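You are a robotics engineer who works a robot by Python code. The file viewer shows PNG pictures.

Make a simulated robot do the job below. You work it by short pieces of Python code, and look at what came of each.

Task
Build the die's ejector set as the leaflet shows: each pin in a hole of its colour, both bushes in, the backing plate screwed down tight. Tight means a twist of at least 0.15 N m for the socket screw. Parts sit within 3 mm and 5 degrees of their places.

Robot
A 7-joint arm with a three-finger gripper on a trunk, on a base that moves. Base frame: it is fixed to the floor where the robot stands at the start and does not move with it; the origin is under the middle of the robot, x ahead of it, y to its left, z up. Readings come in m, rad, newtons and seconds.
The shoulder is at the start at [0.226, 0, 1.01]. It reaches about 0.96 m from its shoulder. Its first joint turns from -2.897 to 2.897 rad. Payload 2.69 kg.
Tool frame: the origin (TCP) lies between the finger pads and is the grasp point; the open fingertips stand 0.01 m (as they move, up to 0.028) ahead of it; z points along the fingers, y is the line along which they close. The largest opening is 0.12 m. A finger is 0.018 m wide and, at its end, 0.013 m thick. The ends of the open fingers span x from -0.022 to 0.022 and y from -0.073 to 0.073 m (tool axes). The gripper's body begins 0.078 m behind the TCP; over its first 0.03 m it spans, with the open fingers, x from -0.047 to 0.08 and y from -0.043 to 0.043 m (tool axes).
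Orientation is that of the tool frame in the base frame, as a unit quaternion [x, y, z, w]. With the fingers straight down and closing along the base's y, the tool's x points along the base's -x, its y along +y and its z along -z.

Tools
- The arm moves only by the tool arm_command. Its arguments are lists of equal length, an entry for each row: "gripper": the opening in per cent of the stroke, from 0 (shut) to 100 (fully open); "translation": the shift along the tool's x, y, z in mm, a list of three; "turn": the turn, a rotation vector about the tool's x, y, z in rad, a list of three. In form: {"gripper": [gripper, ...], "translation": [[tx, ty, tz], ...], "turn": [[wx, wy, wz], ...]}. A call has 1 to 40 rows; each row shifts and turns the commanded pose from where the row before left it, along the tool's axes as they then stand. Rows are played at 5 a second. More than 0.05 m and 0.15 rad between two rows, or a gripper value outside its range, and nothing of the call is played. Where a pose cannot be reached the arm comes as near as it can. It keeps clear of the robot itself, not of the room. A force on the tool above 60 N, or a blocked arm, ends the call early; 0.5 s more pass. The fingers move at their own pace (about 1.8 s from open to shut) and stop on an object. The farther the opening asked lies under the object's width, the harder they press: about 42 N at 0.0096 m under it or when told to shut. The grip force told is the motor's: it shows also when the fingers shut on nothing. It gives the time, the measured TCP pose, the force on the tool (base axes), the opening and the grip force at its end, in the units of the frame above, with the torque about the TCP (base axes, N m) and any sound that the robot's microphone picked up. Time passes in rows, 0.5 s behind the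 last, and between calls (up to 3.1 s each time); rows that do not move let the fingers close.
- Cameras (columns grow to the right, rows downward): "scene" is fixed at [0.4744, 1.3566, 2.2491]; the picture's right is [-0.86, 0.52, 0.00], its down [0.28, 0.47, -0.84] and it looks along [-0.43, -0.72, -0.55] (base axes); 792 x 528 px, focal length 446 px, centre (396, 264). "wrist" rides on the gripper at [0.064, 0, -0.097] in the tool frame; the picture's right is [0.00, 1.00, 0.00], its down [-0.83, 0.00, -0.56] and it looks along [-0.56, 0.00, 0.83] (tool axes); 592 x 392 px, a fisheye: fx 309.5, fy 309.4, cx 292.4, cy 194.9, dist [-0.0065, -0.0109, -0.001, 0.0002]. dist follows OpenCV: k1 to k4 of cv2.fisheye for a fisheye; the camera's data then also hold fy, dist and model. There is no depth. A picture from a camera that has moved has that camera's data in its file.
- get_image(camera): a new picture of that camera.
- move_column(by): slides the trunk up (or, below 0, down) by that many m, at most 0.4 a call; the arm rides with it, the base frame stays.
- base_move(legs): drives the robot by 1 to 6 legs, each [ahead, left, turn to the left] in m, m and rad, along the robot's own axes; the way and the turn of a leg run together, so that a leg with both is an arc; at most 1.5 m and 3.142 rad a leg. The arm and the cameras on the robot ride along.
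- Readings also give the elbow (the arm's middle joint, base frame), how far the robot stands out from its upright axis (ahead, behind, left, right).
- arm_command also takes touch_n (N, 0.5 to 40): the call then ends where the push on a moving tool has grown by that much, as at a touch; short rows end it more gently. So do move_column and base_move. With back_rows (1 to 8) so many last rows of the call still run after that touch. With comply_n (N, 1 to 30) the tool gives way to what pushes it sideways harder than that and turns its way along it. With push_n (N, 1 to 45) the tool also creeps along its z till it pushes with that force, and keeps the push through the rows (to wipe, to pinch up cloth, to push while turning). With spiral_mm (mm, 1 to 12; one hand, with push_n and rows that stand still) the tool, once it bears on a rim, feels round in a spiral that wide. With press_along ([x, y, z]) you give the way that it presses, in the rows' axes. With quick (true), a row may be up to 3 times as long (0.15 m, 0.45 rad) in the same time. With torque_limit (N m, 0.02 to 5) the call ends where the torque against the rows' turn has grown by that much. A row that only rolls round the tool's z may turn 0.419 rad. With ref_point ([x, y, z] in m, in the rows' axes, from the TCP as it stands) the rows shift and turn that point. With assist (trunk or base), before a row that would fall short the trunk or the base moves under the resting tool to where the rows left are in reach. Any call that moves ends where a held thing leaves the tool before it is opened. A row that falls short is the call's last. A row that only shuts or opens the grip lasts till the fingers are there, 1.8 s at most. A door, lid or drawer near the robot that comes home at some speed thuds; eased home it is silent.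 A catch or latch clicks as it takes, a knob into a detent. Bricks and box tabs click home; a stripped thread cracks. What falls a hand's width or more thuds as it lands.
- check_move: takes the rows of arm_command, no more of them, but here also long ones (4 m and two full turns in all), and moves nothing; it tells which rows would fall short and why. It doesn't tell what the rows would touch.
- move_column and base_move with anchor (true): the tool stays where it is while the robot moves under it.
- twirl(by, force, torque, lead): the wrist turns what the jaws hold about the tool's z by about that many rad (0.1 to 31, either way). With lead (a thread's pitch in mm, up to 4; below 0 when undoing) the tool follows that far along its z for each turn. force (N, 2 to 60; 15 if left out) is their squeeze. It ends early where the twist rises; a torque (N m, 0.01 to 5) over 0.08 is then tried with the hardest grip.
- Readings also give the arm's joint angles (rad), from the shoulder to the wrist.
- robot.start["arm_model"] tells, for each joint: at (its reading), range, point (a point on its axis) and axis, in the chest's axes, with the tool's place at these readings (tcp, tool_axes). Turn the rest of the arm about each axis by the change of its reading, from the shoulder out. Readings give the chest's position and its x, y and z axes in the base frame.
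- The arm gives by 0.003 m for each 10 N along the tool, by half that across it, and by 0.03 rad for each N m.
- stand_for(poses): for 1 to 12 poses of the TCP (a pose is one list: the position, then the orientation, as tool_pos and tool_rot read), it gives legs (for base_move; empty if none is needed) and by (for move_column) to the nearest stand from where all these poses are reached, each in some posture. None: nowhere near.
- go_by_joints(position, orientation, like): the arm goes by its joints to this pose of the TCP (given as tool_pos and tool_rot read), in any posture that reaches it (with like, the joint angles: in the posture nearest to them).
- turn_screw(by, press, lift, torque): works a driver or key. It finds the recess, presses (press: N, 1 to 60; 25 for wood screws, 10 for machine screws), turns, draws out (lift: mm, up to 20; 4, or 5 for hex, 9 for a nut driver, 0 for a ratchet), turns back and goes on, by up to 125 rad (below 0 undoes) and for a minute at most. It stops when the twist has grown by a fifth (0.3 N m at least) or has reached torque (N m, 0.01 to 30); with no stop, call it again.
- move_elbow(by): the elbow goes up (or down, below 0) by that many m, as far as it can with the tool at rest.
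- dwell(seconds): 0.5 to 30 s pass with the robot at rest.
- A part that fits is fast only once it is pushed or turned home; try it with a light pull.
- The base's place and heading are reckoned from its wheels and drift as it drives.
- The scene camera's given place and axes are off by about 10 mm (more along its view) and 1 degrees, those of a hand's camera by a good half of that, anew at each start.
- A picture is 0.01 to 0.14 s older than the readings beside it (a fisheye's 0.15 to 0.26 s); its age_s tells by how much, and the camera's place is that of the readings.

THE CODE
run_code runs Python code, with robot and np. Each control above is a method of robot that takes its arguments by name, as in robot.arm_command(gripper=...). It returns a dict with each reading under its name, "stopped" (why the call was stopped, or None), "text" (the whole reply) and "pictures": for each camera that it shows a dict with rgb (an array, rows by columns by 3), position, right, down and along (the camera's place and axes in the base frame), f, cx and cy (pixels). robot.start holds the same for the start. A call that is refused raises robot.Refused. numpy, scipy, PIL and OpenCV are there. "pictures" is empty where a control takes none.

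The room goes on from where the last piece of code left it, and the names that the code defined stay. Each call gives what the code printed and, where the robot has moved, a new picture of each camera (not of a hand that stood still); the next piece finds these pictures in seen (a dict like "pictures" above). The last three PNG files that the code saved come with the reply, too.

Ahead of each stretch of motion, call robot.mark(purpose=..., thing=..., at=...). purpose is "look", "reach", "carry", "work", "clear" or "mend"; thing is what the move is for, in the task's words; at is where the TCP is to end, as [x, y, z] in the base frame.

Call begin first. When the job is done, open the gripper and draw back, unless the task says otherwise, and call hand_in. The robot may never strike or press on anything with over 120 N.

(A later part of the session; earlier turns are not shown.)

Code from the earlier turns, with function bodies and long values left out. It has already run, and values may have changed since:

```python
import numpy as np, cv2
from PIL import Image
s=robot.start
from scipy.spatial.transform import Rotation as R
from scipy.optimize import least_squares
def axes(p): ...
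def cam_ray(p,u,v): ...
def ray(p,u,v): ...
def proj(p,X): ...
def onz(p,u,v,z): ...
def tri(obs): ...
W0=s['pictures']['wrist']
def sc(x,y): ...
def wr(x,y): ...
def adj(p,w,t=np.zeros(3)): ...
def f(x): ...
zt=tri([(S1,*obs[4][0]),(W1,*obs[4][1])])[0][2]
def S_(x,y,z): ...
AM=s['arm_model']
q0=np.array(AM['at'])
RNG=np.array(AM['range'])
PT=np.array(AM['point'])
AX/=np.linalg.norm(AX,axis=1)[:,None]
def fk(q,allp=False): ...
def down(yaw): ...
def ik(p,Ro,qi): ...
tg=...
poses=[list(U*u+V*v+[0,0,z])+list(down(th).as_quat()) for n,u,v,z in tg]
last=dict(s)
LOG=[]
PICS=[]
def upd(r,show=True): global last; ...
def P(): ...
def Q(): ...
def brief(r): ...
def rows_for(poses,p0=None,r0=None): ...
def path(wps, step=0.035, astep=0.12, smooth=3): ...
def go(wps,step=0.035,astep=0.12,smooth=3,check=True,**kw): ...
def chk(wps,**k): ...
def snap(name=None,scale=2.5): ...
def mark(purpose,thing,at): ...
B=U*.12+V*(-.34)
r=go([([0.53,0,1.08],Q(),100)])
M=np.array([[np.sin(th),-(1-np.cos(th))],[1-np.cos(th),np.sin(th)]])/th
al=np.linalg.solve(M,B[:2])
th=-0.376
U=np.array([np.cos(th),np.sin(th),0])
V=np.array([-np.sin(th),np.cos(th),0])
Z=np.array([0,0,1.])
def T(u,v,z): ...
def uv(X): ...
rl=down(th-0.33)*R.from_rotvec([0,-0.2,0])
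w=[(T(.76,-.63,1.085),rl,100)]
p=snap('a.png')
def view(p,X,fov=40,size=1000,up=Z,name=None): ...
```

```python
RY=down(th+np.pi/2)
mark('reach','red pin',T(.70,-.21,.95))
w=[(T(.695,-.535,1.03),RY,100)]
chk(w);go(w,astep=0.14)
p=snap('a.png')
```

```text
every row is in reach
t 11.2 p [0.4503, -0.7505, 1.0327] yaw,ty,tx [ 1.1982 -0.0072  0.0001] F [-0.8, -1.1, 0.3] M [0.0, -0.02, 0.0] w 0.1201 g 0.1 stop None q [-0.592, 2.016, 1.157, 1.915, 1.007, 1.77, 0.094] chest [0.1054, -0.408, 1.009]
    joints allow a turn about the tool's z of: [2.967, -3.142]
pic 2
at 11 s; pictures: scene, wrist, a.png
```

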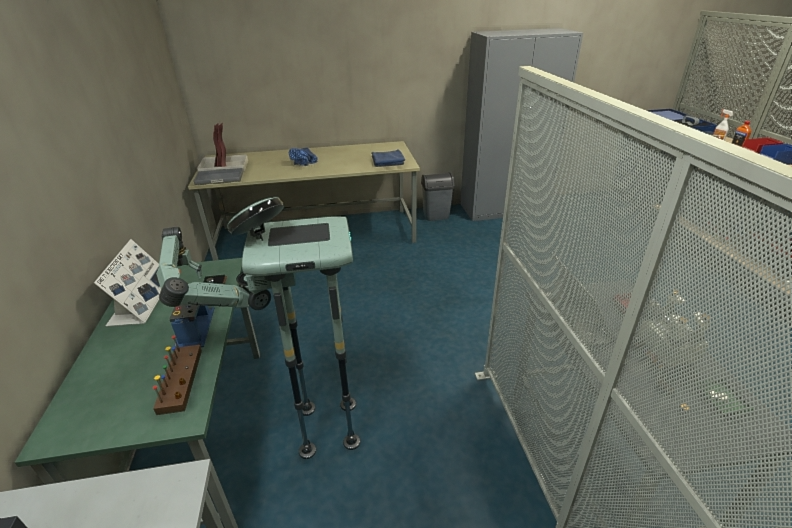

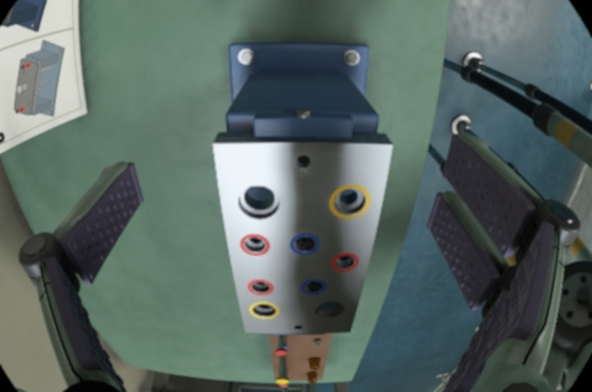

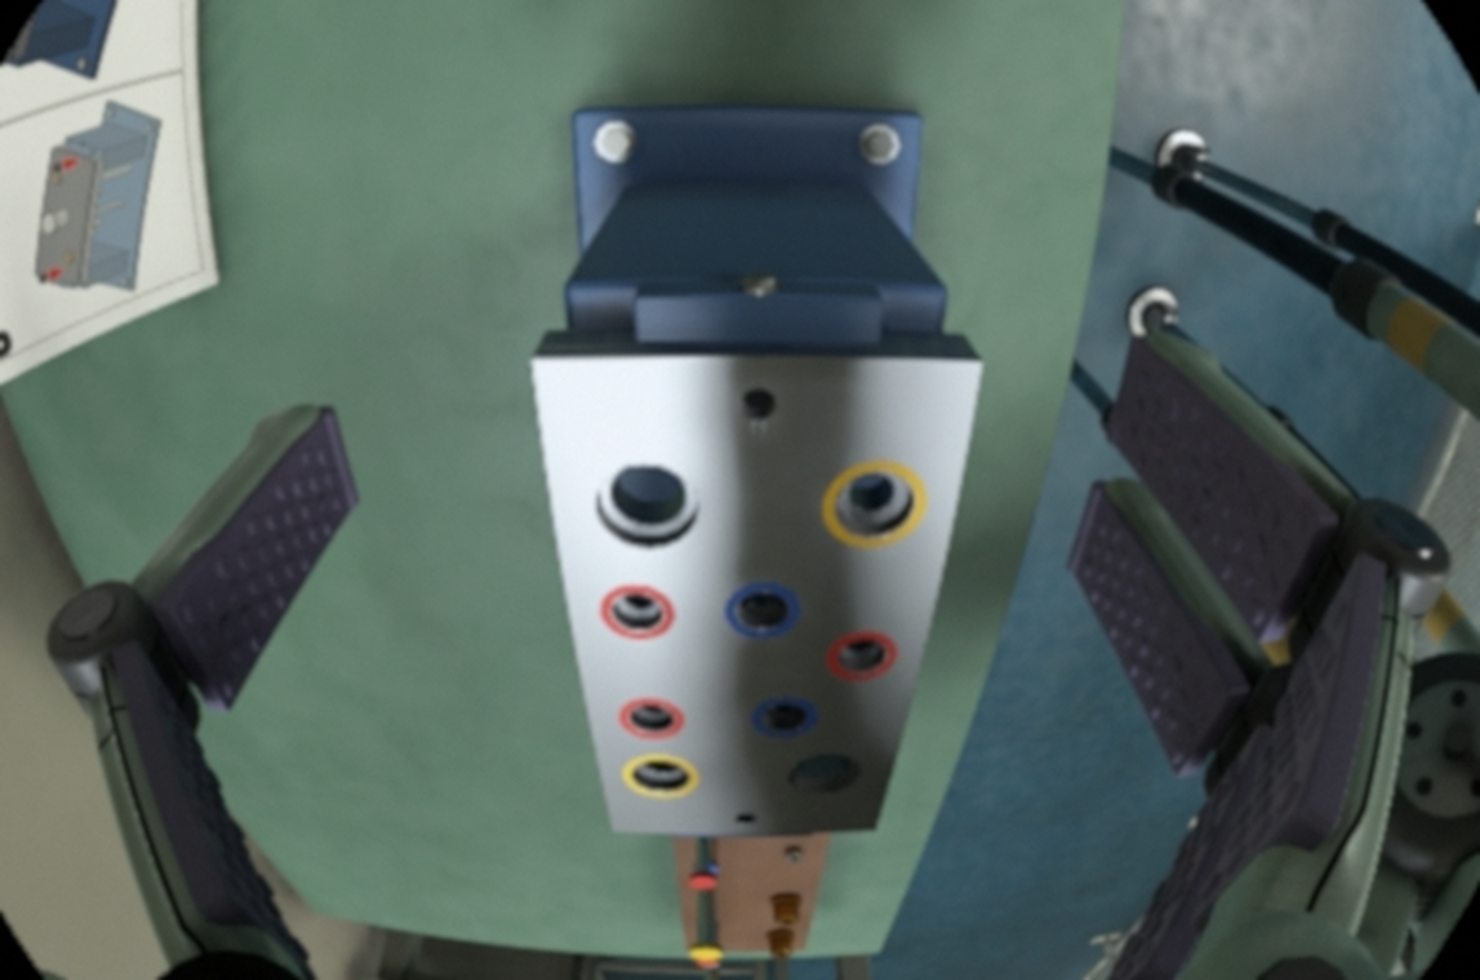

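```python
for i in range(2):
    r=robot.get_image(camera='wrist');print(r['text'],r['pictures']['wrist']['position'],r['pictures']['wrist']['along'])
print(seen['wrist']['position'],seen['wrist']['along'],seen['wrist']['age_s'])
for p in PICS:
    Rt=R.from_quat(p['tq']);print(Rt.inv().apply(p['position']-p['tp']),(Rt.inv()*R.from_matrix(axes(p))).as_matrix().T.round(4).tolist())
for l in LOG:
    a,b=fk(np.array(l['joint angles']));C=np.array(l['chest axes']);print(np.array(l['chest position'])+C.T@a,l['tool_pos'],(R.from_matrix(C.T@b)*R.from_quat(l['tool_rot']).inv()).as_rotvec(),l['robot x, y, heading'],l['chest axes'][0])
d=r['pictures']['wrist']['rgb'].astype(float)-PICS[2]['rgb'];print(d.std(),np.abs(d).max())
print(cv2.phaseCorrelate(r['pictures']['wrist']['rgb'][30:350,180:420].mean(2),PICS[2]['rgb'][30:350,180:420].mean(2)))
```

```text
taken [ 0.4259 -0.811   1.1275] [ 0.207   0.5175 -0.8302]
taken [ 0.4259 -0.811   1.1275] [ 0.207   0.5175 -0.8302]
[ 0.4259 -0.811   1.1275] [ 0.207   0.5175 -0.8302] 0.235
[ 0.0647 -0.0012 -0.0957] [[0.0047, 1.0, 0.0007], [-0.8305, 0.0043, -0.557], [-0.557, 0.0021, 0.8305]]
[ 0.0651 -0.0005 -0.0966] [[0.0076, 1.0, -0.0035], [-0.8302, 0.0044, -0.5575], [-0.5574, 0.0071, 0.8302]]
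[ 0.065   0.0001 -0.095 ] [[0.0027, 1.0, 0.0005], [-0.8318, 0.0026, -0.5551], [-0.5551, 0.0011, 0.8318]]
[ 0.5314 -0.0002  1.0809] [0.5302, 0.0, 1.08] [-0.0019  0.0007  0.0016] [-0.0024, 0.0005, -0.002] [1.0, 0.0, -0.0001]
[ 0.482  -0.5548  1.0804] [0.4829, -0.5545, 1.0809] [-0.001  -0.      0.0007] [-0.0128, -0.3594, -0.377] [0.9304, -0.3666, 0.0]
[ 0.4746 -0.8662  1.0834] [0.475, -0.8676, 1.0832] [ 0.     -0.0019  0.0035] [-0.0129, -0.3597, -0.377] [0.9303, -0.3668, 0.0]
[ 0.4496 -0.7516  1.0307] [0.4503, -0.7505, 1.0327] [ 0.0002  0.0023 -0.0012] [-0.0129, -0.3597, -0.377] [0.9303, -0.3668, 0.0]
2.9623883114959058 19.0
((-0.013966685790052225, -0.015421727840760013), 0.9919551751375468)
at 11 s; pictures: none, as the robot has not moved
```

```python
# given camera-in-tool (mean), fused tool pose from three readings
allp=[dict(W0,tp=np.array(s['tool_pos']),tq=np.array(s['tool_rot']))]+PICS
G_t=np.mean([R.from_quat(p['tq']).inv().apply(p['position']-p['tp']) for p in allp],0)
G_r=R.concatenate([R.from_quat(p['tq']).inv()*R.from_matrix(axes(p)) for p in allp]).mean()
print(G_t,G_r.as_matrix().T)
for i,l in zip(range(3),LOG[1:]): PICS[i]['log']=l
def snap(name=None,scale=2.5,n=4):
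    rs=[robot.get_image(camera='wrist')['pictures']['wrist'] for i in range(n)]
    p=dict(rs[-1]);p['rgb']=np.round(np.mean([r['rgb'] for r in rs],0)).astype(np.uint8)
    p['tp']=P();p['tq']=np.array(last['tool_rot']);p['w']=last['width'];p['log']=LOG[-1];p['cmd']=(CP.copy(),CQ);PICS.append(p)
    if name: Image.fromarray(p['rgb']).resize((int(592*scale),int(392*scale)),Image.LANCZOS).save(name)
    print('pic',len(PICS)-1);return p
def px(x,y): return (x/2.5-0.5,y/2.5-0.5)
man={0:{'Y1':(301,267),'R1':(463,242),'B1':(418,343),'B2':(566,310),'R2':(440,443),'R3':(582,439),'Y2':(689,436),'H2':(682,254),'T1':(248,362),'T2':(786,344),'c1':(190,217),'c2':(839,169),'c3':(815,493),'p1':(1073,376),'p3':(1260,395)},
 2:{'Y1':(875,503),'R1':(862,656),'B1':(763,610),'B2':(784,717),'R2':(637,611),'R3':(651,718),'Y2':(660,776),'H2':(824,773),'T1':(759,404),'T2':(745,818),'c1':(982,361),'c2':(875,829),'c3':(613,830),'p1':(704,880),'p3':(705,954)}}
for k in man[0]:
    X,e=tri([(PICS[i],*px(*man[i][k])) for i in(0,2)]);print(k,uv(X),e)
def ortho(p,c,half=(0.02,0.02),res=0.0001):
    # rows: -u (far at top), cols: -v (left at left)
    a=np.arange(-half[0],half[0]+res/2,res);b=np.arange(-half[1],half[1]+res/2,res)
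    X=np.asarray(c)-a[:,None,None]*U-b[None,:,None]*V
    m=proj(p,X).astype(np.float32)
    return cv2.remap(p['rgb'],m[...,0],m[...,1],cv2.INTER_CUBIC)
Image.fromarray(np.vstack([ortho(PICS[i],T(.69,-.44,.95),(.07,.14),.0002) for i in(0,2)])).save('a.png')
```

```text
[ 0.0649 -0.     -0.096 ] [[ 0.0046  1.     -0.    ]
 [-0.8314  0.0038 -0.5557]
 [-0.5557  0.0026  0.8314]]
Y1 [ 0.6526 -0.4794  0.9557] [3.0, 3.0]
R1 [ 0.6496 -0.4199  0.9561] [3.06, 3.06]
B1 [ 0.6823 -0.4407  0.9564] [2.88, 2.88]
B2 [ 0.6734 -0.3896  0.9561] [2.94, 2.94]
R2 [ 0.7203 -0.4401  0.9567] [2.87, 2.87]
R3 [ 0.7194 -0.3888  0.9563] [2.9, 2.9]
Y2 [ 0.7186 -0.3528  0.956 ] [2.9, 2.9]
H2 [ 0.6562 -0.3535  0.9551] [2.74, 2.74]
T1 [ 0.685  -0.5105  0.9576] [3.28, 3.28]
T2 [ 0.6856 -0.3218  0.9554] [2.99, 2.99]
c1 [ 0.6289 -0.5226  0.9553] [3.3, 3.3]
c2 [ 0.6297 -0.3082  0.9546] [2.75, 2.75]
c3 [ 0.7415 -0.3096  0.9556] [2.93, 2.93]
p1 [ 0.7061 -0.2088  0.9274] [2.65, 2.65]
p3 [ 0.7061 -0.1197  0.9367] [4.12, 4.12]
at 11 s; pictures: a.png
```

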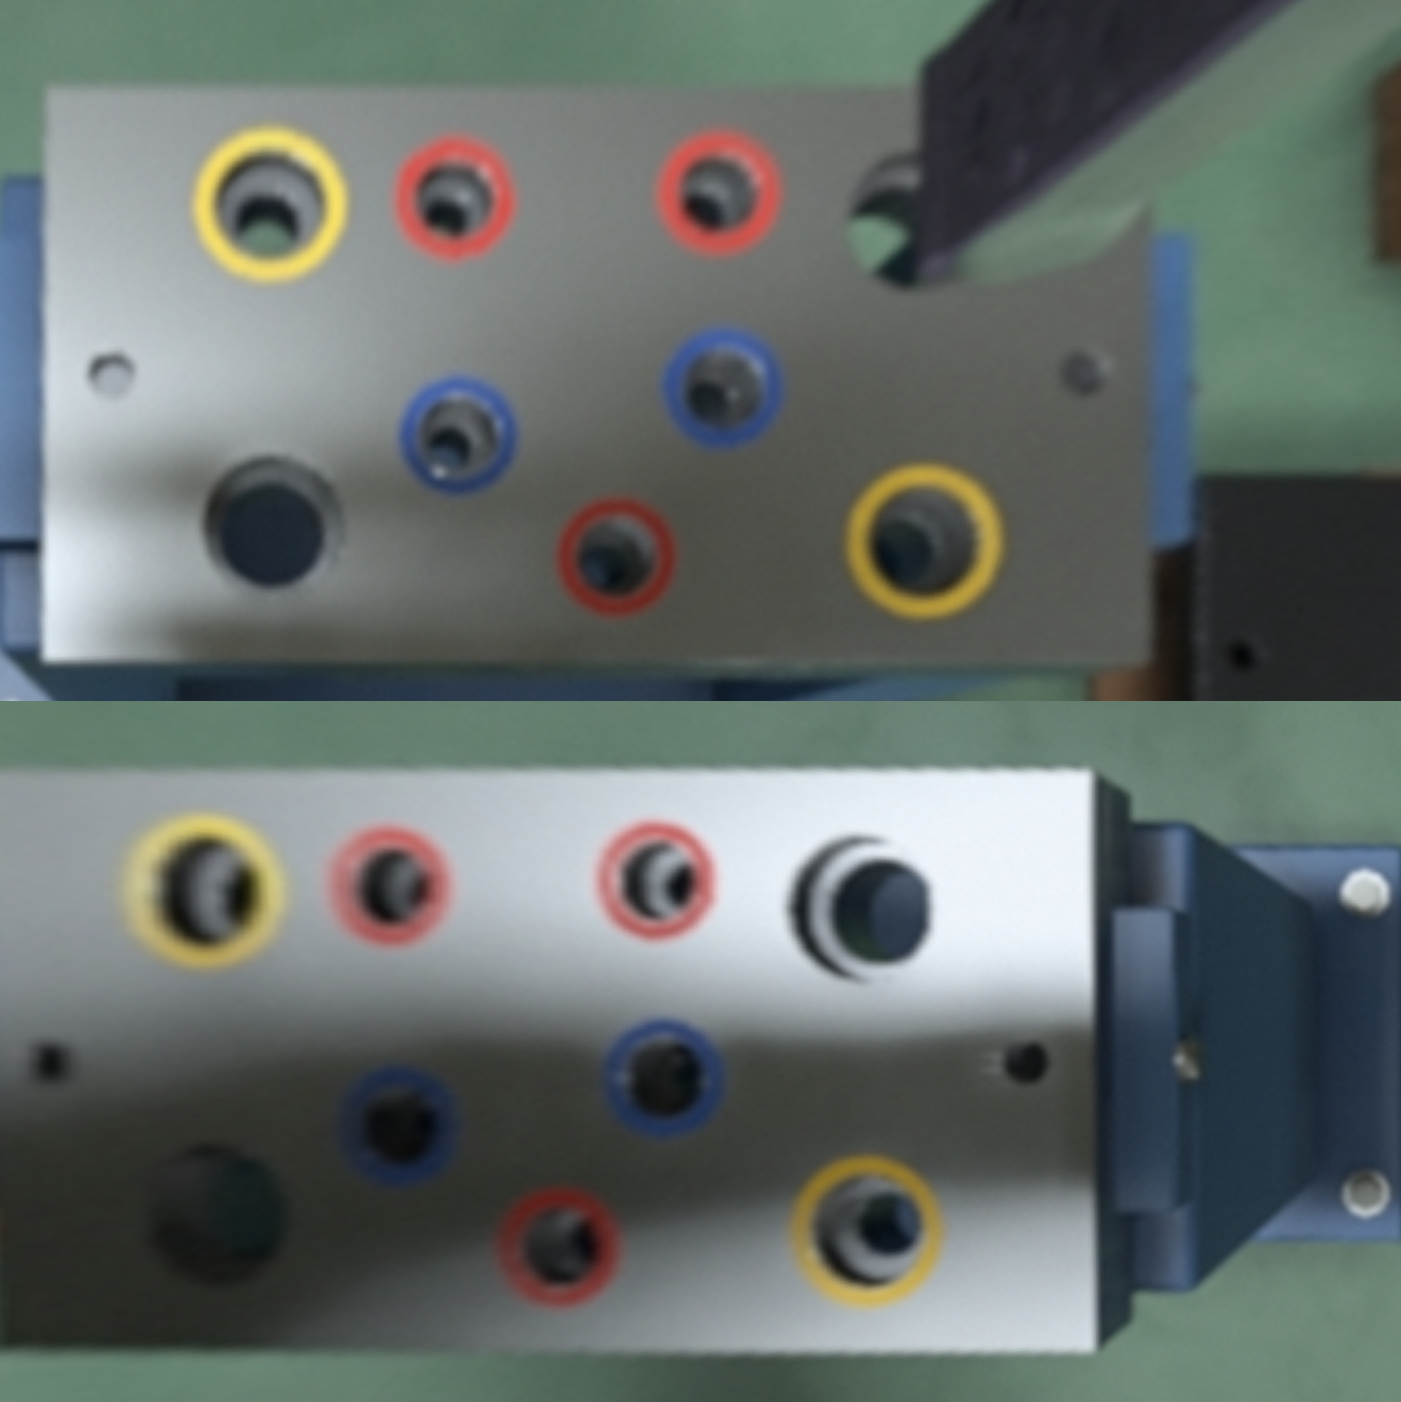

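```python
def fuse(l,p=None):
    ps=[np.array(l['tool_pos'])];rs=[R.from_quat(l['tool_rot'])]
    a,b=fk(np.array(l['joint angles']));C=np.array(l['chest axes'])
    ps.append(np.array(l['chest position'])+C.T@a);rs.append(R.from_matrix(C.T@b))
    if p is not None:
        rt=R.from_matrix(axes(p))*G_r.inv();rs.append(rt);ps.append(p['position']-rt.apply(G_t))
    return np.mean(ps,0),R.concatenate(rs).mean(),ps,rs
def tilt(r,ref=None):
    w=(r*(RY if ref is None else ref).inv()).as_rotvec();return uv(w)
for p in PICS:
    a,b,ps,rs=fuse(p['log'],p);print(uv(a),uv(np.array(ps)-a).round(4).tolist(),[(r*b.inv()).as_rotvec().round(4).tolist() for r in rs])
CP,CQ=fuse(PICS[2]['log'],PICS[2])[:2];print(tilt(CQ))
def path(wps,step=0.035,astep=0.13,smooth=3):
    p,r=CP,CQ;ps=[p];rv=[np.zeros(3)];gs=[wps[0][2]];ts=[0];r0=r
    for w in wps:
        pp,rr,g=np.array(w[0],float),w[1],w[2];st=w[3] if len(w)>3 else step
        ts.append(ts[-1]+max(np.linalg.norm(pp-p)/st,(r.inv()*rr).magnitude()/astep,1e-3));ps.append(pp);rv.append((rr*r0.inv()).as_rotvec());gs.append(g);p,r=pp,rr
    n=int(np.ceil(ts[-1]));tt=np.linspace(0,ts[-1],n+1)
    A=np.c_[np.array(ps),np.array(rv)]
    B=np.array([np.interp(tt,ts,A[:,i]) for i in range(6)]).T
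    g=[gs[min(np.searchsorted(ts,t-1e-9),len(gs)-1)] for t in tt[1:]]
    if smooth>1:
        B=np.r_[[B[0]]*(smooth-1),B,[B[-1]]*(smooth-1)]
        B=np.array([B[i:i+smooth].mean(0) for i in range(len(B)-smooth+1)])
        g=[g[0]]*((smooth-1)//2)+g+[g[-1]]*(smooth//2)
    return [(b[:3],R.from_rotvec(b[3:])*r0,gg) for b,gg in zip(B[1:],g)]
def brief(r):
    a,b,ps,rs=fuse(r)
    print('t',r['t'],'cmd',uv(CP),'read-cmd mm',(uv(np.array(ps)-CP)*1000).round(1).tolist(),'mrad',[(tilt(x,CQ)*1000).round(1).tolist() for x in rs])
    print('   F',uv(np.array(r['contact_force'])).round(1),'M',uv(np.array(r['moment'])).round(2),'w',r['width'],'g',r['grip_force'],'stop',r['stopped'],'q',r['joint angles'],'chest z',r['chest position'][2])
    known=('t:','tool_','contact_f','moment','width','grip_f','joint a','elbow','trunk tr','robot x','stands','chest','joints allow')
    for l in r['text'].split('\n'):
        if not l.startswith(known): print('   ',l)
GR=100
def play(poses,**kw):
    global CP,CQ,GR
    rows=rows_for(poses,CP,CQ);assert len(poses)<=40,len(poses)
    r=robot.arm_command(**rows,**kw);upd(r,False)
    CP,CQ,GR=np.array(poses[-1][0]),poses[-1][1],poses[-1][2]
    brief(r)
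    if r['stopped'] or 'push_n' in kw or 'comply_n' in kw: CP,CQ=fuse(r)[:2];print('   resync',uv(CP))
    return r
def go(wps,step=0.035,astep=0.13,smooth=3,hold=0,**kw):
    ps=path(wps,step,astep,smooth);ps+=[ps[-1]]*hold
    t=robot.check_move(**rows_for(ps,CP,CQ))['text']
    if 'every row is in reach' not in t: raise Exception(t)
    return play(ps,**kw)
def grip(g,n=1): return play([(CP,CQ,g)]*n)
go([(T(.706,-.225,1.01),RY,30)],hold=1)
p=snap('a.png')
```

```text
[ 0.6526 -0.339   1.0807] [[0.0001, 0.0006, 0.0002], [-0.0006, 0.0, -0.0002], [0.0005, -0.0006, -0.0]] [[0.0007, 0.0004, -0.0003], [-0.0003, 0.0004, 0.0004], [-0.0004, -0.0008, -0.0002]]
[ 0.7601 -0.6321  1.0835] [[0.0003, -0.0004, -0.0003], [-0.0006, 0.0007, -0.0001], [0.0003, -0.0003, 0.0004]] [[-0.0003, 0.0018, -0.0024], [-0.0003, -0.0001, 0.0011], [0.0005, -0.0017, 0.0013]]
[ 0.6944 -0.5332  1.0317] [[0.0001, 0.0004, 0.001], [-0.0002, -0.0008, -0.001], [0.0001, 0.0003, -0.0001]] [[0.0002, -0.0007, 0.001], [0.0004, 0.0016, -0.0002], [-0.0006, -0.0009, -0.0008]]
[ 0.0022 -0.0061  0.0024]
t 13.8 cmd [ 0.706 -0.225  1.01 ] read-cmd mm [[-0.9, -0.2, -0.5], [0.1, -0.3, -1.1]] mrad [[-2.8, -0.5, 1.7], [-1.3, -1.0, 0.8]]
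   F [ 0.8  0.5 -0.6] M [-0.01 -0.01  0.  ] w 0.0355 g 0.0 stop None q [-1.417, 1.904, 1.11, 2.016, 1.058, 1.81, 0.829] chest z 1.0091
pic 3
at 14 s; pictures: scene, wrist, a.png
```

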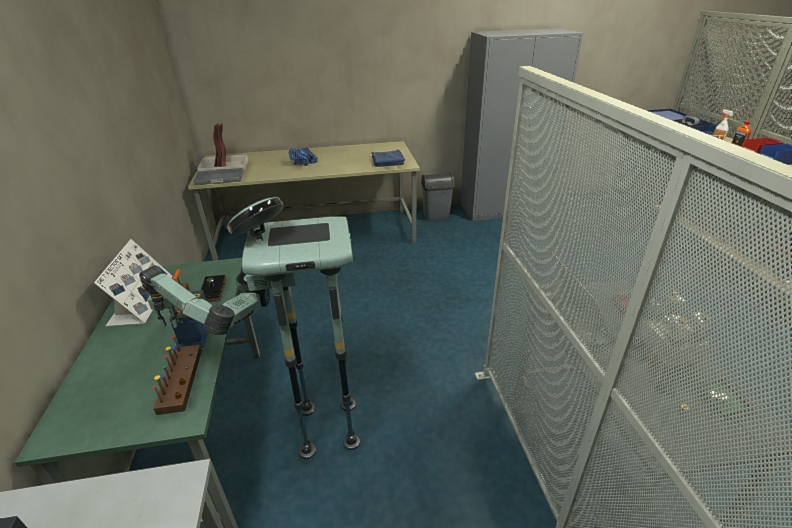

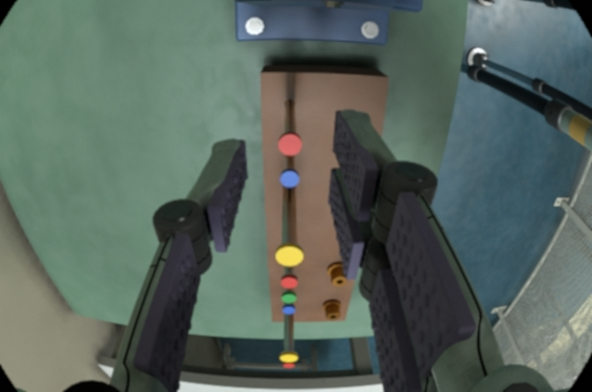

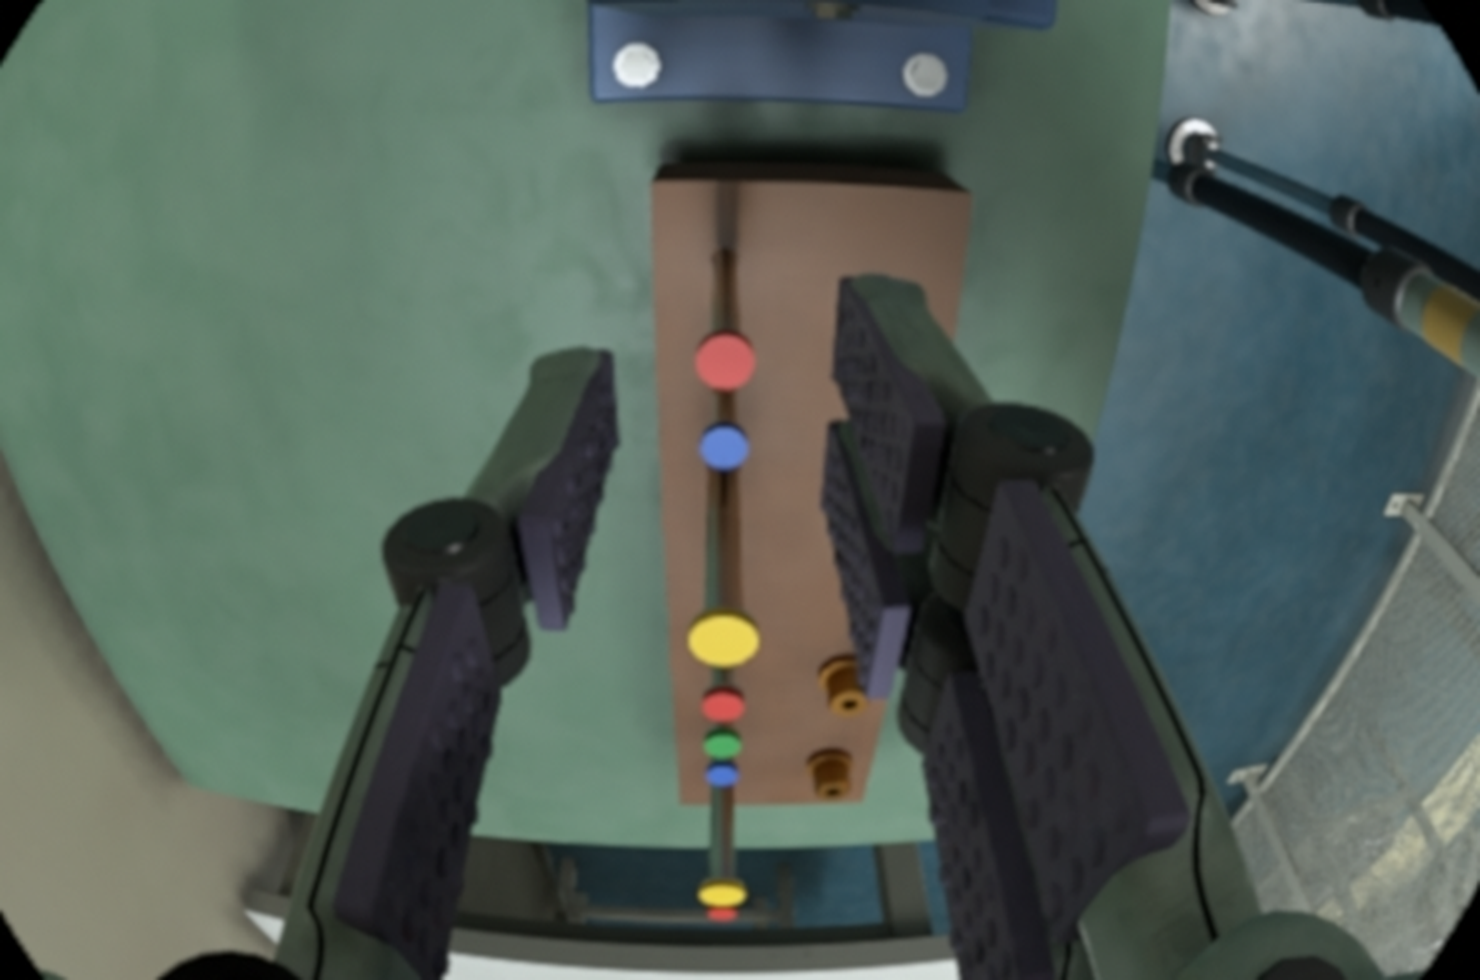

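```python
from scipy.ndimage import map_coordinates,gaussian_filter,gaussian_filter1d
def chroma(im,c):
    im=im.astype(float);r,g,b=im[...,0],im[...,1],im[...,2]
    return {'R':r-(g+b)/2,'Y':(r+g)/2-b,'B':b-(r+g)/2,'G':g-(r+b)/2,'W':(r+g+b)/3,'K':-(r+g+b)/3,'O':r-b}[c]
def circ(p,c,rad,col,tol=0.0025,it=2,fixr=False,angs=None):
    c=np.array(c,float);ch=chroma(p['rgb'],col)
    an=np.linspace(0,2*np.pi,72,endpoint=False) if angs is None else angs;D=np.cos(an)[:,None]*U+np.sin(an)[:,None]*V
    for k in range(it):
        rr=np.linspace(rad-tol,rad+tol,101);m=proj(p,c+D[:,None,:]*rr[None,:,None])
        v=map_coordinates(ch,[m[...,1],m[...,0]],order=3,mode='nearest');g=-gaussian_filter1d(v,3,axis=1,order=1)
        j=g.argmax(1);E=c+D*rr[j][:,None];wt=np.sqrt(np.clip(g.max(1)/np.median(g.max(1)),0,1))
        f=lambda x:wt*(np.hypot(E[:,0]-x[0],E[:,1]-x[1])-(rad if fixr else x[2]))*1000
        o=least_squares(f,[c[0],c[1],rad],loss='cauchy',f_scale=0.2);c[:2]=o.x[:2]
        if not fixr: rad=o.x[2]
        tol*=0.6
    return c,rad,np.median(np.abs(o.fun))
OBS={i:{k:(np.array(px(*v)),0.7) for k,v in man.get(i,{}).items()} for i in range(4)}
def addman(i,d,sg=0.7):
    OBS.setdefault(i,{}).update({k:(np.array(px(*v)),sg) for k,v in d.items()})
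addman(0,{'p4':(1310,393),'p5':(1349,383),'p6':(1381,377),'p7':(1466,421),'k1':(966,109),'k2':(942,339),'k3':(1457,231),'bolt1':(862,124),'bolt3':(305,154),'u1':(1361,244),'u2':(1435,267),'L1':(483,620),'kb1':(73,456),'kb2':(131,455),'kb3':(155,528),'d1':(890,90),'d3':(284,126)})
addman(1,{'L1':(1051,307),'kb1':(456,229),'kb2':(566,184),'kb3':(620,289),'c4':(1103,6)})
addman(2,{'c4':(532,360),'bolt3':(879,144),'L1':(218,282),'d3':(921,114)})
addman(3,{'p1':(725,362),'p2':(724,448),'p3':(723,640),'p4':(723,706),'p5':(722,745),'p6':(722,776),'p7':(722,895),'k1':(970,192),'k2':(653,180),'k3':(862,800),'bolt1':(925,74),'u1':(849,704),'u2':(833,791),'d1':(965,110)})
del OBS[2]['p3'],OBS[0]['p3']
RAD={'Y':0.015,'R':0.0117,'B':0.0115}
RINGS=['Y1','Y2','R1','R2','R3','B1','B2']
for i in(0,2):
    for k in RINGS:
        c,rad,e=circ(PICS[i],onz(PICS[i],*OBS[i][k][0],.956),RAD[k[0]],k[0]);n=proj(PICS[i],c);print(i,k,round(rad,5),round(e,2),n-OBS[i][k][0]);OBS[i][k]=(n,0.2)
PIN={'p1':'R','p2':'B','p3':'Y','p4':'R','p5':'G','p6':'B','p7':'Y','p8':'R'}
for i,ks in[(0,['p1','p4','p6']),(3,['p1','p2','p3','p4','p6'])]:
    for k in ks:
        col=PIN[k];c,rad,e=circ(PICS[i],onz(PICS[i],*OBS[i][k][0],{'R':.928,'B':.905,'Y':.94}[col]),0.0115 if col=='Y' else .0075,col);n=proj(PICS[i],c);print(i,k,round(rad,5),round(e,2),n-OBS[i][k][0]);OBS[i][k]=(n,0.3)
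FT=[((.009,-.06,.01),(331,408)),((-.009,-.06,.01),(358,499)),((.022,.06,.01),(1143,336)),((.004,.06,.01),(1109,437)),((-.004,.06,.01),(1102,482)),((-.022,.06,.01),(1069,568))]
def mkcam(p,pos,Rm):
    q=dict(p);q['position']=pos;q['right'],q['down'],q['along']=Rm.T;return q
g0=mkcam(W0,G_t,G_r.as_matrix())
for X,a in FT: print(X,proj(g0,X)-px(*a))
a=PICS[2]['rgb'];b=PICS[3]['rgb']
def crop(a,x0,y0,x1,y1,k): return np.array(Image.fromarray(a).crop((x0,y0,x1,y1)).resize(((x1-x0)*k,(y1-y0)*k),Image.BICUBIC))
a=PICS[0]['rgb']
Image.fromarray(np.hstack([crop(PICS[2]['rgb'],80,120,160,260,8),crop(a,415,120,495,260,8)])).save('a.png')
```

```text
0 Y1 0.01479 0.13 [-0.6638  0.5812]
0 Y2 0.01461 0.06 [-0.1968  0.4639]
0 R1 0.01144 0.06 [-0.1429  0.4941]
0 R2 0.01172 0.1 [-0.2997  0.4568]
0 R3 0.0116 0.1 [-0.1663  0.4906]
0 B1 0.01162 0.09 [-0.2724  0.4449]
0 B2 0.01143 0.08 [0.1098 0.3366]
2 Y1 0.01445 0.06 [0.0081 1.2402]
2 Y2 0.01522 0.3 [0.3236 0.5761]
2 R1 0.01162 0.13 [0.0679 0.3349]
2 R2 0.01145 0.1 [0.1676 0.9244]
2 R3 0.01181 0.19 [0.114  0.5873]
2 B1 0.01155 0.17 [0.1022 0.5906]
2 B2 0.0118 0.2 [0.1485 0.5732]
0 p1 0.00743 0.16 [0.369  0.4207]
0 p4 0.00746 0.16 [0.5478 0.6707]
0 p6 0.00741 0.27 [ 0.3954 -0.0756]
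3 p1 0.00752 0.14 [0.1437 0.0181]
3 p2 0.00746 0.19 [ 0.0543 -0.3043]
3 p3 0.01075 0.21 [0.2408 0.3436]
3 p4 0.0075 0.28 [0.0704 0.0818]
3 p6 0.00785 0.29 [-0.0271  0.1049]
(0.009, -0.06, 0.01) [16.3429  1.8995]
(-0.009, -0.06, 0.01) [14.6823  0.9559]
(0.022, 0.06, 0.01) [-14.6839   3.4802]
(0.004, 0.06, 0.01) [-10.3329   1.7012]
(-0.004, 0.06, 0.01) [-11.7286  -0.5851]
(-0.022, 0.06, 0.01) [-7.8585 -2.9539]
at 14 s; pictures: a.png
```

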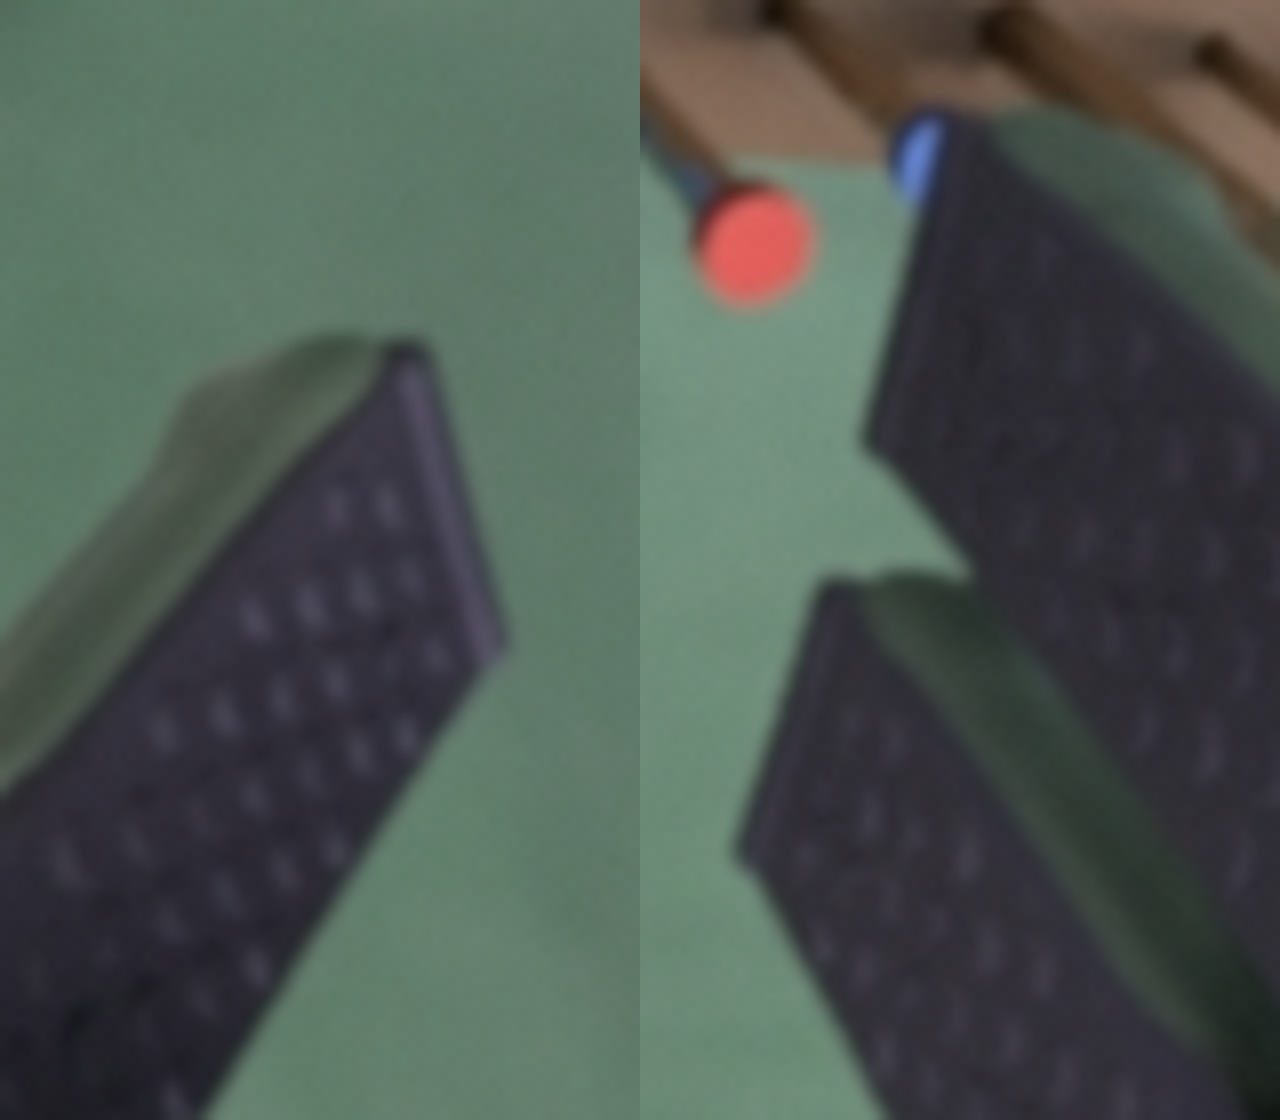

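```python
FT=[((.009,-.06,.01),(133.25,162.25)),((-.009,-.06,.01),(143.25,200.5)),((.022,.06,.01),(450.75,133.25)),((.004,.06,.01),(442.25,175.1)),((-.004,.06,.01),(437.25,191.75)),((-.022,.06,.01),(426.1,226.4))]
FX=np.array([a for a,b in FT]);FU=np.array([b for a,b in FT])
def he(x): return G_t+x[:3],G_r*R.from_rotvec(x[3:6])
o=least_squares(lambda x:np.r_[(proj(mkcam(W0,he(x)[0],he(x)[1].as_matrix()),FX)-FU).ravel(),x[3:]/0.01],np.zeros(6),x_scale=0.01);print('fingers only',o.x,o.fun)
SAMEZ=[RINGS+['T1','T2','c1','c2','c3','c4','H1','H2'],['k1','k2','k3','k4'],['p1','p4','p8'],['p2','p6'],['p3','p7'],['u1','u2'],['kb1','kb2','kb3'],['bolt1','bolt3'],['d1','d3']]
LM={};HE=np.zeros(6);DP={}
from scipy.sparse import lil_matrix
def BA(fing=1.5,verbose=True):
    global HE
    ids=[i for i in sorted(OBS) if OBS[i]];cnt={}
    for i in ids:
        for k in OBS[i]: cnt.setdefault(k,[]).append(i)
    names=[k for k in cnt if len(cnt[k])>1];ix={k:j for j,k in enumerate(names)}
    for k in names:
        if k not in LM: LM[k]=tri([(cam(i),*OBS[i][k][0]) for i in cnt[k]])[0]
    F={i:fuse(PICS[i]['log'],PICS[i])[:2] for i in ids}
    O={i:([ix[k] for k in OBS[i] if k in ix],np.array([OBS[i][k][0] for k in OBS[i] if k in ix]).reshape(-1,2),np.array([OBS[i][k][1] for k in OBS[i] if k in ix])) for i in ids}
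    n0=6+6*len(ids);grp=[[ix[k] for k in g if k in ix] for g in SAMEZ]
    def f(x,det=False):
        t,r=he(x);L=x[n0:].reshape(-1,3);res=[]
        for j,i in enumerate(ids):
            d=x[6+6*j:12+6*j];rt=R.from_rotvec(d[3:])*F[i][1]
            c=mkcam(W0,F[i][0]+d[:3]+rt.apply(t),(rt*r).as_matrix());e=proj(c,L[O[i][0]])-O[i][1]
            if det: print(i,'dp',(uv(d[:3])*1000).round(1),(uv(d[3:])*1000).round(1),'rms',np.sqrt((e**2).mean()).round(2),{names[a]:b.round(1).tolist() for a,b,sg in zip(O[i][0],e,O[i][2]) if np.abs(b).max()>2*sg})
            res+=[(e/O[i][2][:,None]).ravel(),d[:3]/0.0005,d[3:]/0.0012]
        res+=[x[:3]/0.008,x[3:6]/0.01,(proj(mkcam(W0,t,r.as_matrix()),FX)-FU).ravel()/fing]
        for g in grp:
            if len(g)>1: res.append((L[g,2]-L[g,2].mean())/0.0001)
        return np.concatenate(res)
    x0=np.r_[HE,np.concatenate([DP.get(i,np.zeros(6)) for i in ids]),np.concatenate([LM[k] for k in names])]
    o=least_squares(f,x0,x_scale=0.001,loss='soft_l1',f_scale=2,max_nfev=40);x=o.x;HE=x[:6]
    for j,i in enumerate(ids): DP[i]=x[6+6*j:12+6*j]
    for k in names: LM[k]=x[n0+3*ix[k]:n0+3*ix[k]+3]
    sd=np.sqrt(np.diag(np.linalg.inv(o.jac.T@o.jac)));print('HE',(HE*1000).round(2),'sd',(sd[:6]*1000).round(2),'cost',o.cost,len(o.fun)-len(x))
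    if verbose:
        f(x,True)
        for k in names: print(k,uv(LM[k]),(sd[n0+3*ix[k]:n0+3*ix[k]+3]*1000).round(1))
def toolpose(i):
    a,b=fuse(PICS[i]['log'],PICS[i])[:2];d=DP.get(i%len(PICS),np.zeros(6));return a+d[:3],R.from_rotvec(d[3:])*b
def cam(i):
    a,b=toolpose(i);t,r=he(HE);return mkcam(PICS[i],a+b.apply(t),(b*r).as_matrix())
def tcam(i):
    t,r=he(HE);return mkcam(PICS[i],t,r.as_matrix())
BA(1000,False);BA(1.5)
```

```text
fingers only [-0.0061  0.0014  0.0091  0.0014  0.0004 -0.0014] [-0.1767  0.0569  0.4298  0.1183  1.2003 -0.5262 -0.7837 -0.1576 -0.5744
  0.2809 -0.0865  0.2057  0.1388  0.0391 -0.1421]
HE [-4.54 -0.3   6.12  0.83 11.72  1.28] sd [0.58 0.68 5.4  1.73 2.34 2.11] cost 18.73128940655256 76
HE [-5.53 -0.54  8.47  2.12 12.54  0.8 ] sd [0.37 0.43 0.48 1.68 2.11 1.71] cost 23.19624489447189 76
0 dp [-0.4  0.3  0.2] [-0.1  0.1  1.6] rms 0.37 {'kb2': [-1.4, -0.3]}
1 dp [-0.1  0.3  0. ] [ 0.2  0.3 -0.1] rms 0.35 {}
2 dp [ 0.2 -0.1  0.1] [ 0.7  0.4 -1.3] rms 0.36 {}
3 dp [ 0.3 -0.4 -0.3] [-0.4 -0.2 -0. ] rms 0.2 {}
Y1 [ 0.6539 -0.4748  0.9508] [0.4 0.4 0.7]
R1 [ 0.6506 -0.4164  0.9508] [0.4 0.4 0.7]
B1 [ 0.6829 -0.4364  0.9508] [0.4 0.4 0.7]
B2 [ 0.6737 -0.3861  0.9508] [0.4 0.4 0.7]
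R2 [ 0.7202 -0.4353  0.9508] [0.4 0.4 0.7]
R3 [ 0.719  -0.385   0.9508] [0.4 0.4 0.7]
Y2 [ 0.7178 -0.3497  0.9508] [0.5 0.5 0.7]
H2 [ 0.6565 -0.3511  0.9508] [0.6 0.7 0.7]
T1 [ 0.6861 -0.5052  0.9508] [0.5 0.6 0.7]
T2 [ 0.685  -0.3198  0.9508] [0.7 0.7 0.7]
c1 [ 0.6311 -0.5181  0.9507] [0.6 0.7 0.7]
c2 [ 0.6302 -0.307   0.9508] [0.6 0.7 0.7]
c3 [ 0.7398 -0.3073  0.9508] [0.8 0.7 0.7]
p1 [ 0.7052 -0.2069  0.9228] [0.6 0.8 1.3]
p4 [ 0.705  -0.0797  0.9228] [0.9 1.5 1.3]
p5 [ 0.7052 -0.0343  0.9046] [1.9 3.4 3. ]
p6 [0.7051 0.0085 0.8904] [1.4 2.5 2.1]
p7 [0.7051 0.0465 0.9332] [2.5 4.6 2.8]
k1 [ 0.6191 -0.235   0.8328] [0.8 1.  2.4]
k2 [ 0.7298 -0.2348  0.8328] [0.9 0.9 2.4]
k3 [0.619  0.1196 0.8328] [1.6 3.7 2.4]
bolt1 [ 0.6324 -0.2752  0.8058] [0.7 0.8 1.8]
bolt3 [ 0.6335 -0.5501  0.8058] [0.8 0.8 1.8]
u1 [ 0.644  -0.0012  0.8551] [1.4 3.4 3. ]
u2 [0.6439 0.0746 0.8551] [1.7 4.2 3. ]
L1 [ 0.9484 -0.5005  0.799 ] [1.9 1.  2.4]
kb1 [ 0.7901 -0.7752  0.8364] [1.1 2.1 2.6]
kb2 [ 0.7901 -0.7159  0.8364] [1.1 1.7 2.6]
kb3 [ 0.8486 -0.7155  0.8364] [1.4 1.9 2.6]
d1 [ 0.615  -0.2625  0.8023] [0.8 0.8 1.8]
d3 [ 0.6164 -0.5635  0.8023] [0.9 0.8 1.8]
c4 [ 0.7415 -0.5176  0.9508] [0.5 0.5 0.7]
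at 14 s; pictures: none, as the robot has not moved
```

```python
tc=tcam(3)
for (x,y),a in [((.009,-.0178),(610,350)),((-.009,-.0178),(620,438)),((.022,.0178),(840,277)),((.004,.0178),(833,375)),((-.004,.0178),(830,422)),((-.022,.0178),(822,500))]:
    o,d=ray(tc,*px(*a));print(o+d*(x-o[0])/d[0])
X=LM['p1'].copy()
mark('reach','red pin',X+Z*.02)
go([(X+Z*.042,RY,25)],step=.025,hold=1)
p=snap('a.png');i=len(PICS)-1
for k in['p1','p2','p3','p4']:
    X0=LM.get(k,{'p2':T(.705,-.164,.89),'p3':T(.705,-.122,.933)}.get(k))
    for j in(3,i):
        c,rad,e=circ(cam(j),X0,0.0105 if PIN[k]=='Y' else .0075,PIN[k],it=3);print(k,j,uv(c),rad,e,proj(cam(j),c))
```

```text
[ 0.009  -0.0189  0.0292]
[-0.009  -0.0185  0.0314]
[0.022  0.0181 0.0289]
[0.004  0.0184 0.0305]
[-0.004   0.0182  0.0285]
[-0.022   0.0184  0.031 ]
t 14.9 cmd [ 0.7052 -0.2069  0.9648] read-cmd mm [[-1.5, -0.5, -0.5], [-0.6, -0.8, -0.9]] mrad [[-1.7, 1.1, 1.7], [-1.9, 2.0, 1.6]]
   F [-0.1  0.4 -0.4] M [0.01 0.01 0.01] w 0.0295 g 0.0 stop None q [-1.457, 1.831, 1.182, 2.077, 1.145, 1.768, 0.855] chest z 1.0092
pic 4
p1 3 [ 0.7052 -0.2067  0.9228] 0.007334330063132322 0.1257405210945166 [289.6463 144.3213]
p1 4 [ 0.7052 -0.2098  0.9228] 0.006921500987689086 0.1332153482071553 [287.3466 141.5279]
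p2 3 [ 0.7051 -0.1631  0.89  ] 0.007659093466446172 0.19384181554071245 [289.1579 178.3991]
p2 4 [ 0.705  -0.1672  0.89  ] 0.007304253152118052 0.19384161859448285 [287.316  183.7442]
p3 3 [ 0.7051 -0.1221  0.933 ] 0.01056239730208719 0.19817482817604432 [288.9913 255.8295]
p3 4 [ 0.704  -0.1239  0.933 ] 0.009009646287926198 0.18097862397474085 [288.8072 284.3417]
p4 3 [ 0.7052 -0.0795  0.9228] 0.007476189420585495 0.24208922271209105 [288.5109 282.2562]
p4 4 [ 0.7051 -0.0832  0.9228] 0.00648451851346696 0.15608121017976712 [286.8525 309.4933]
at 15 s; pictures: scene, wrist, a.png
```

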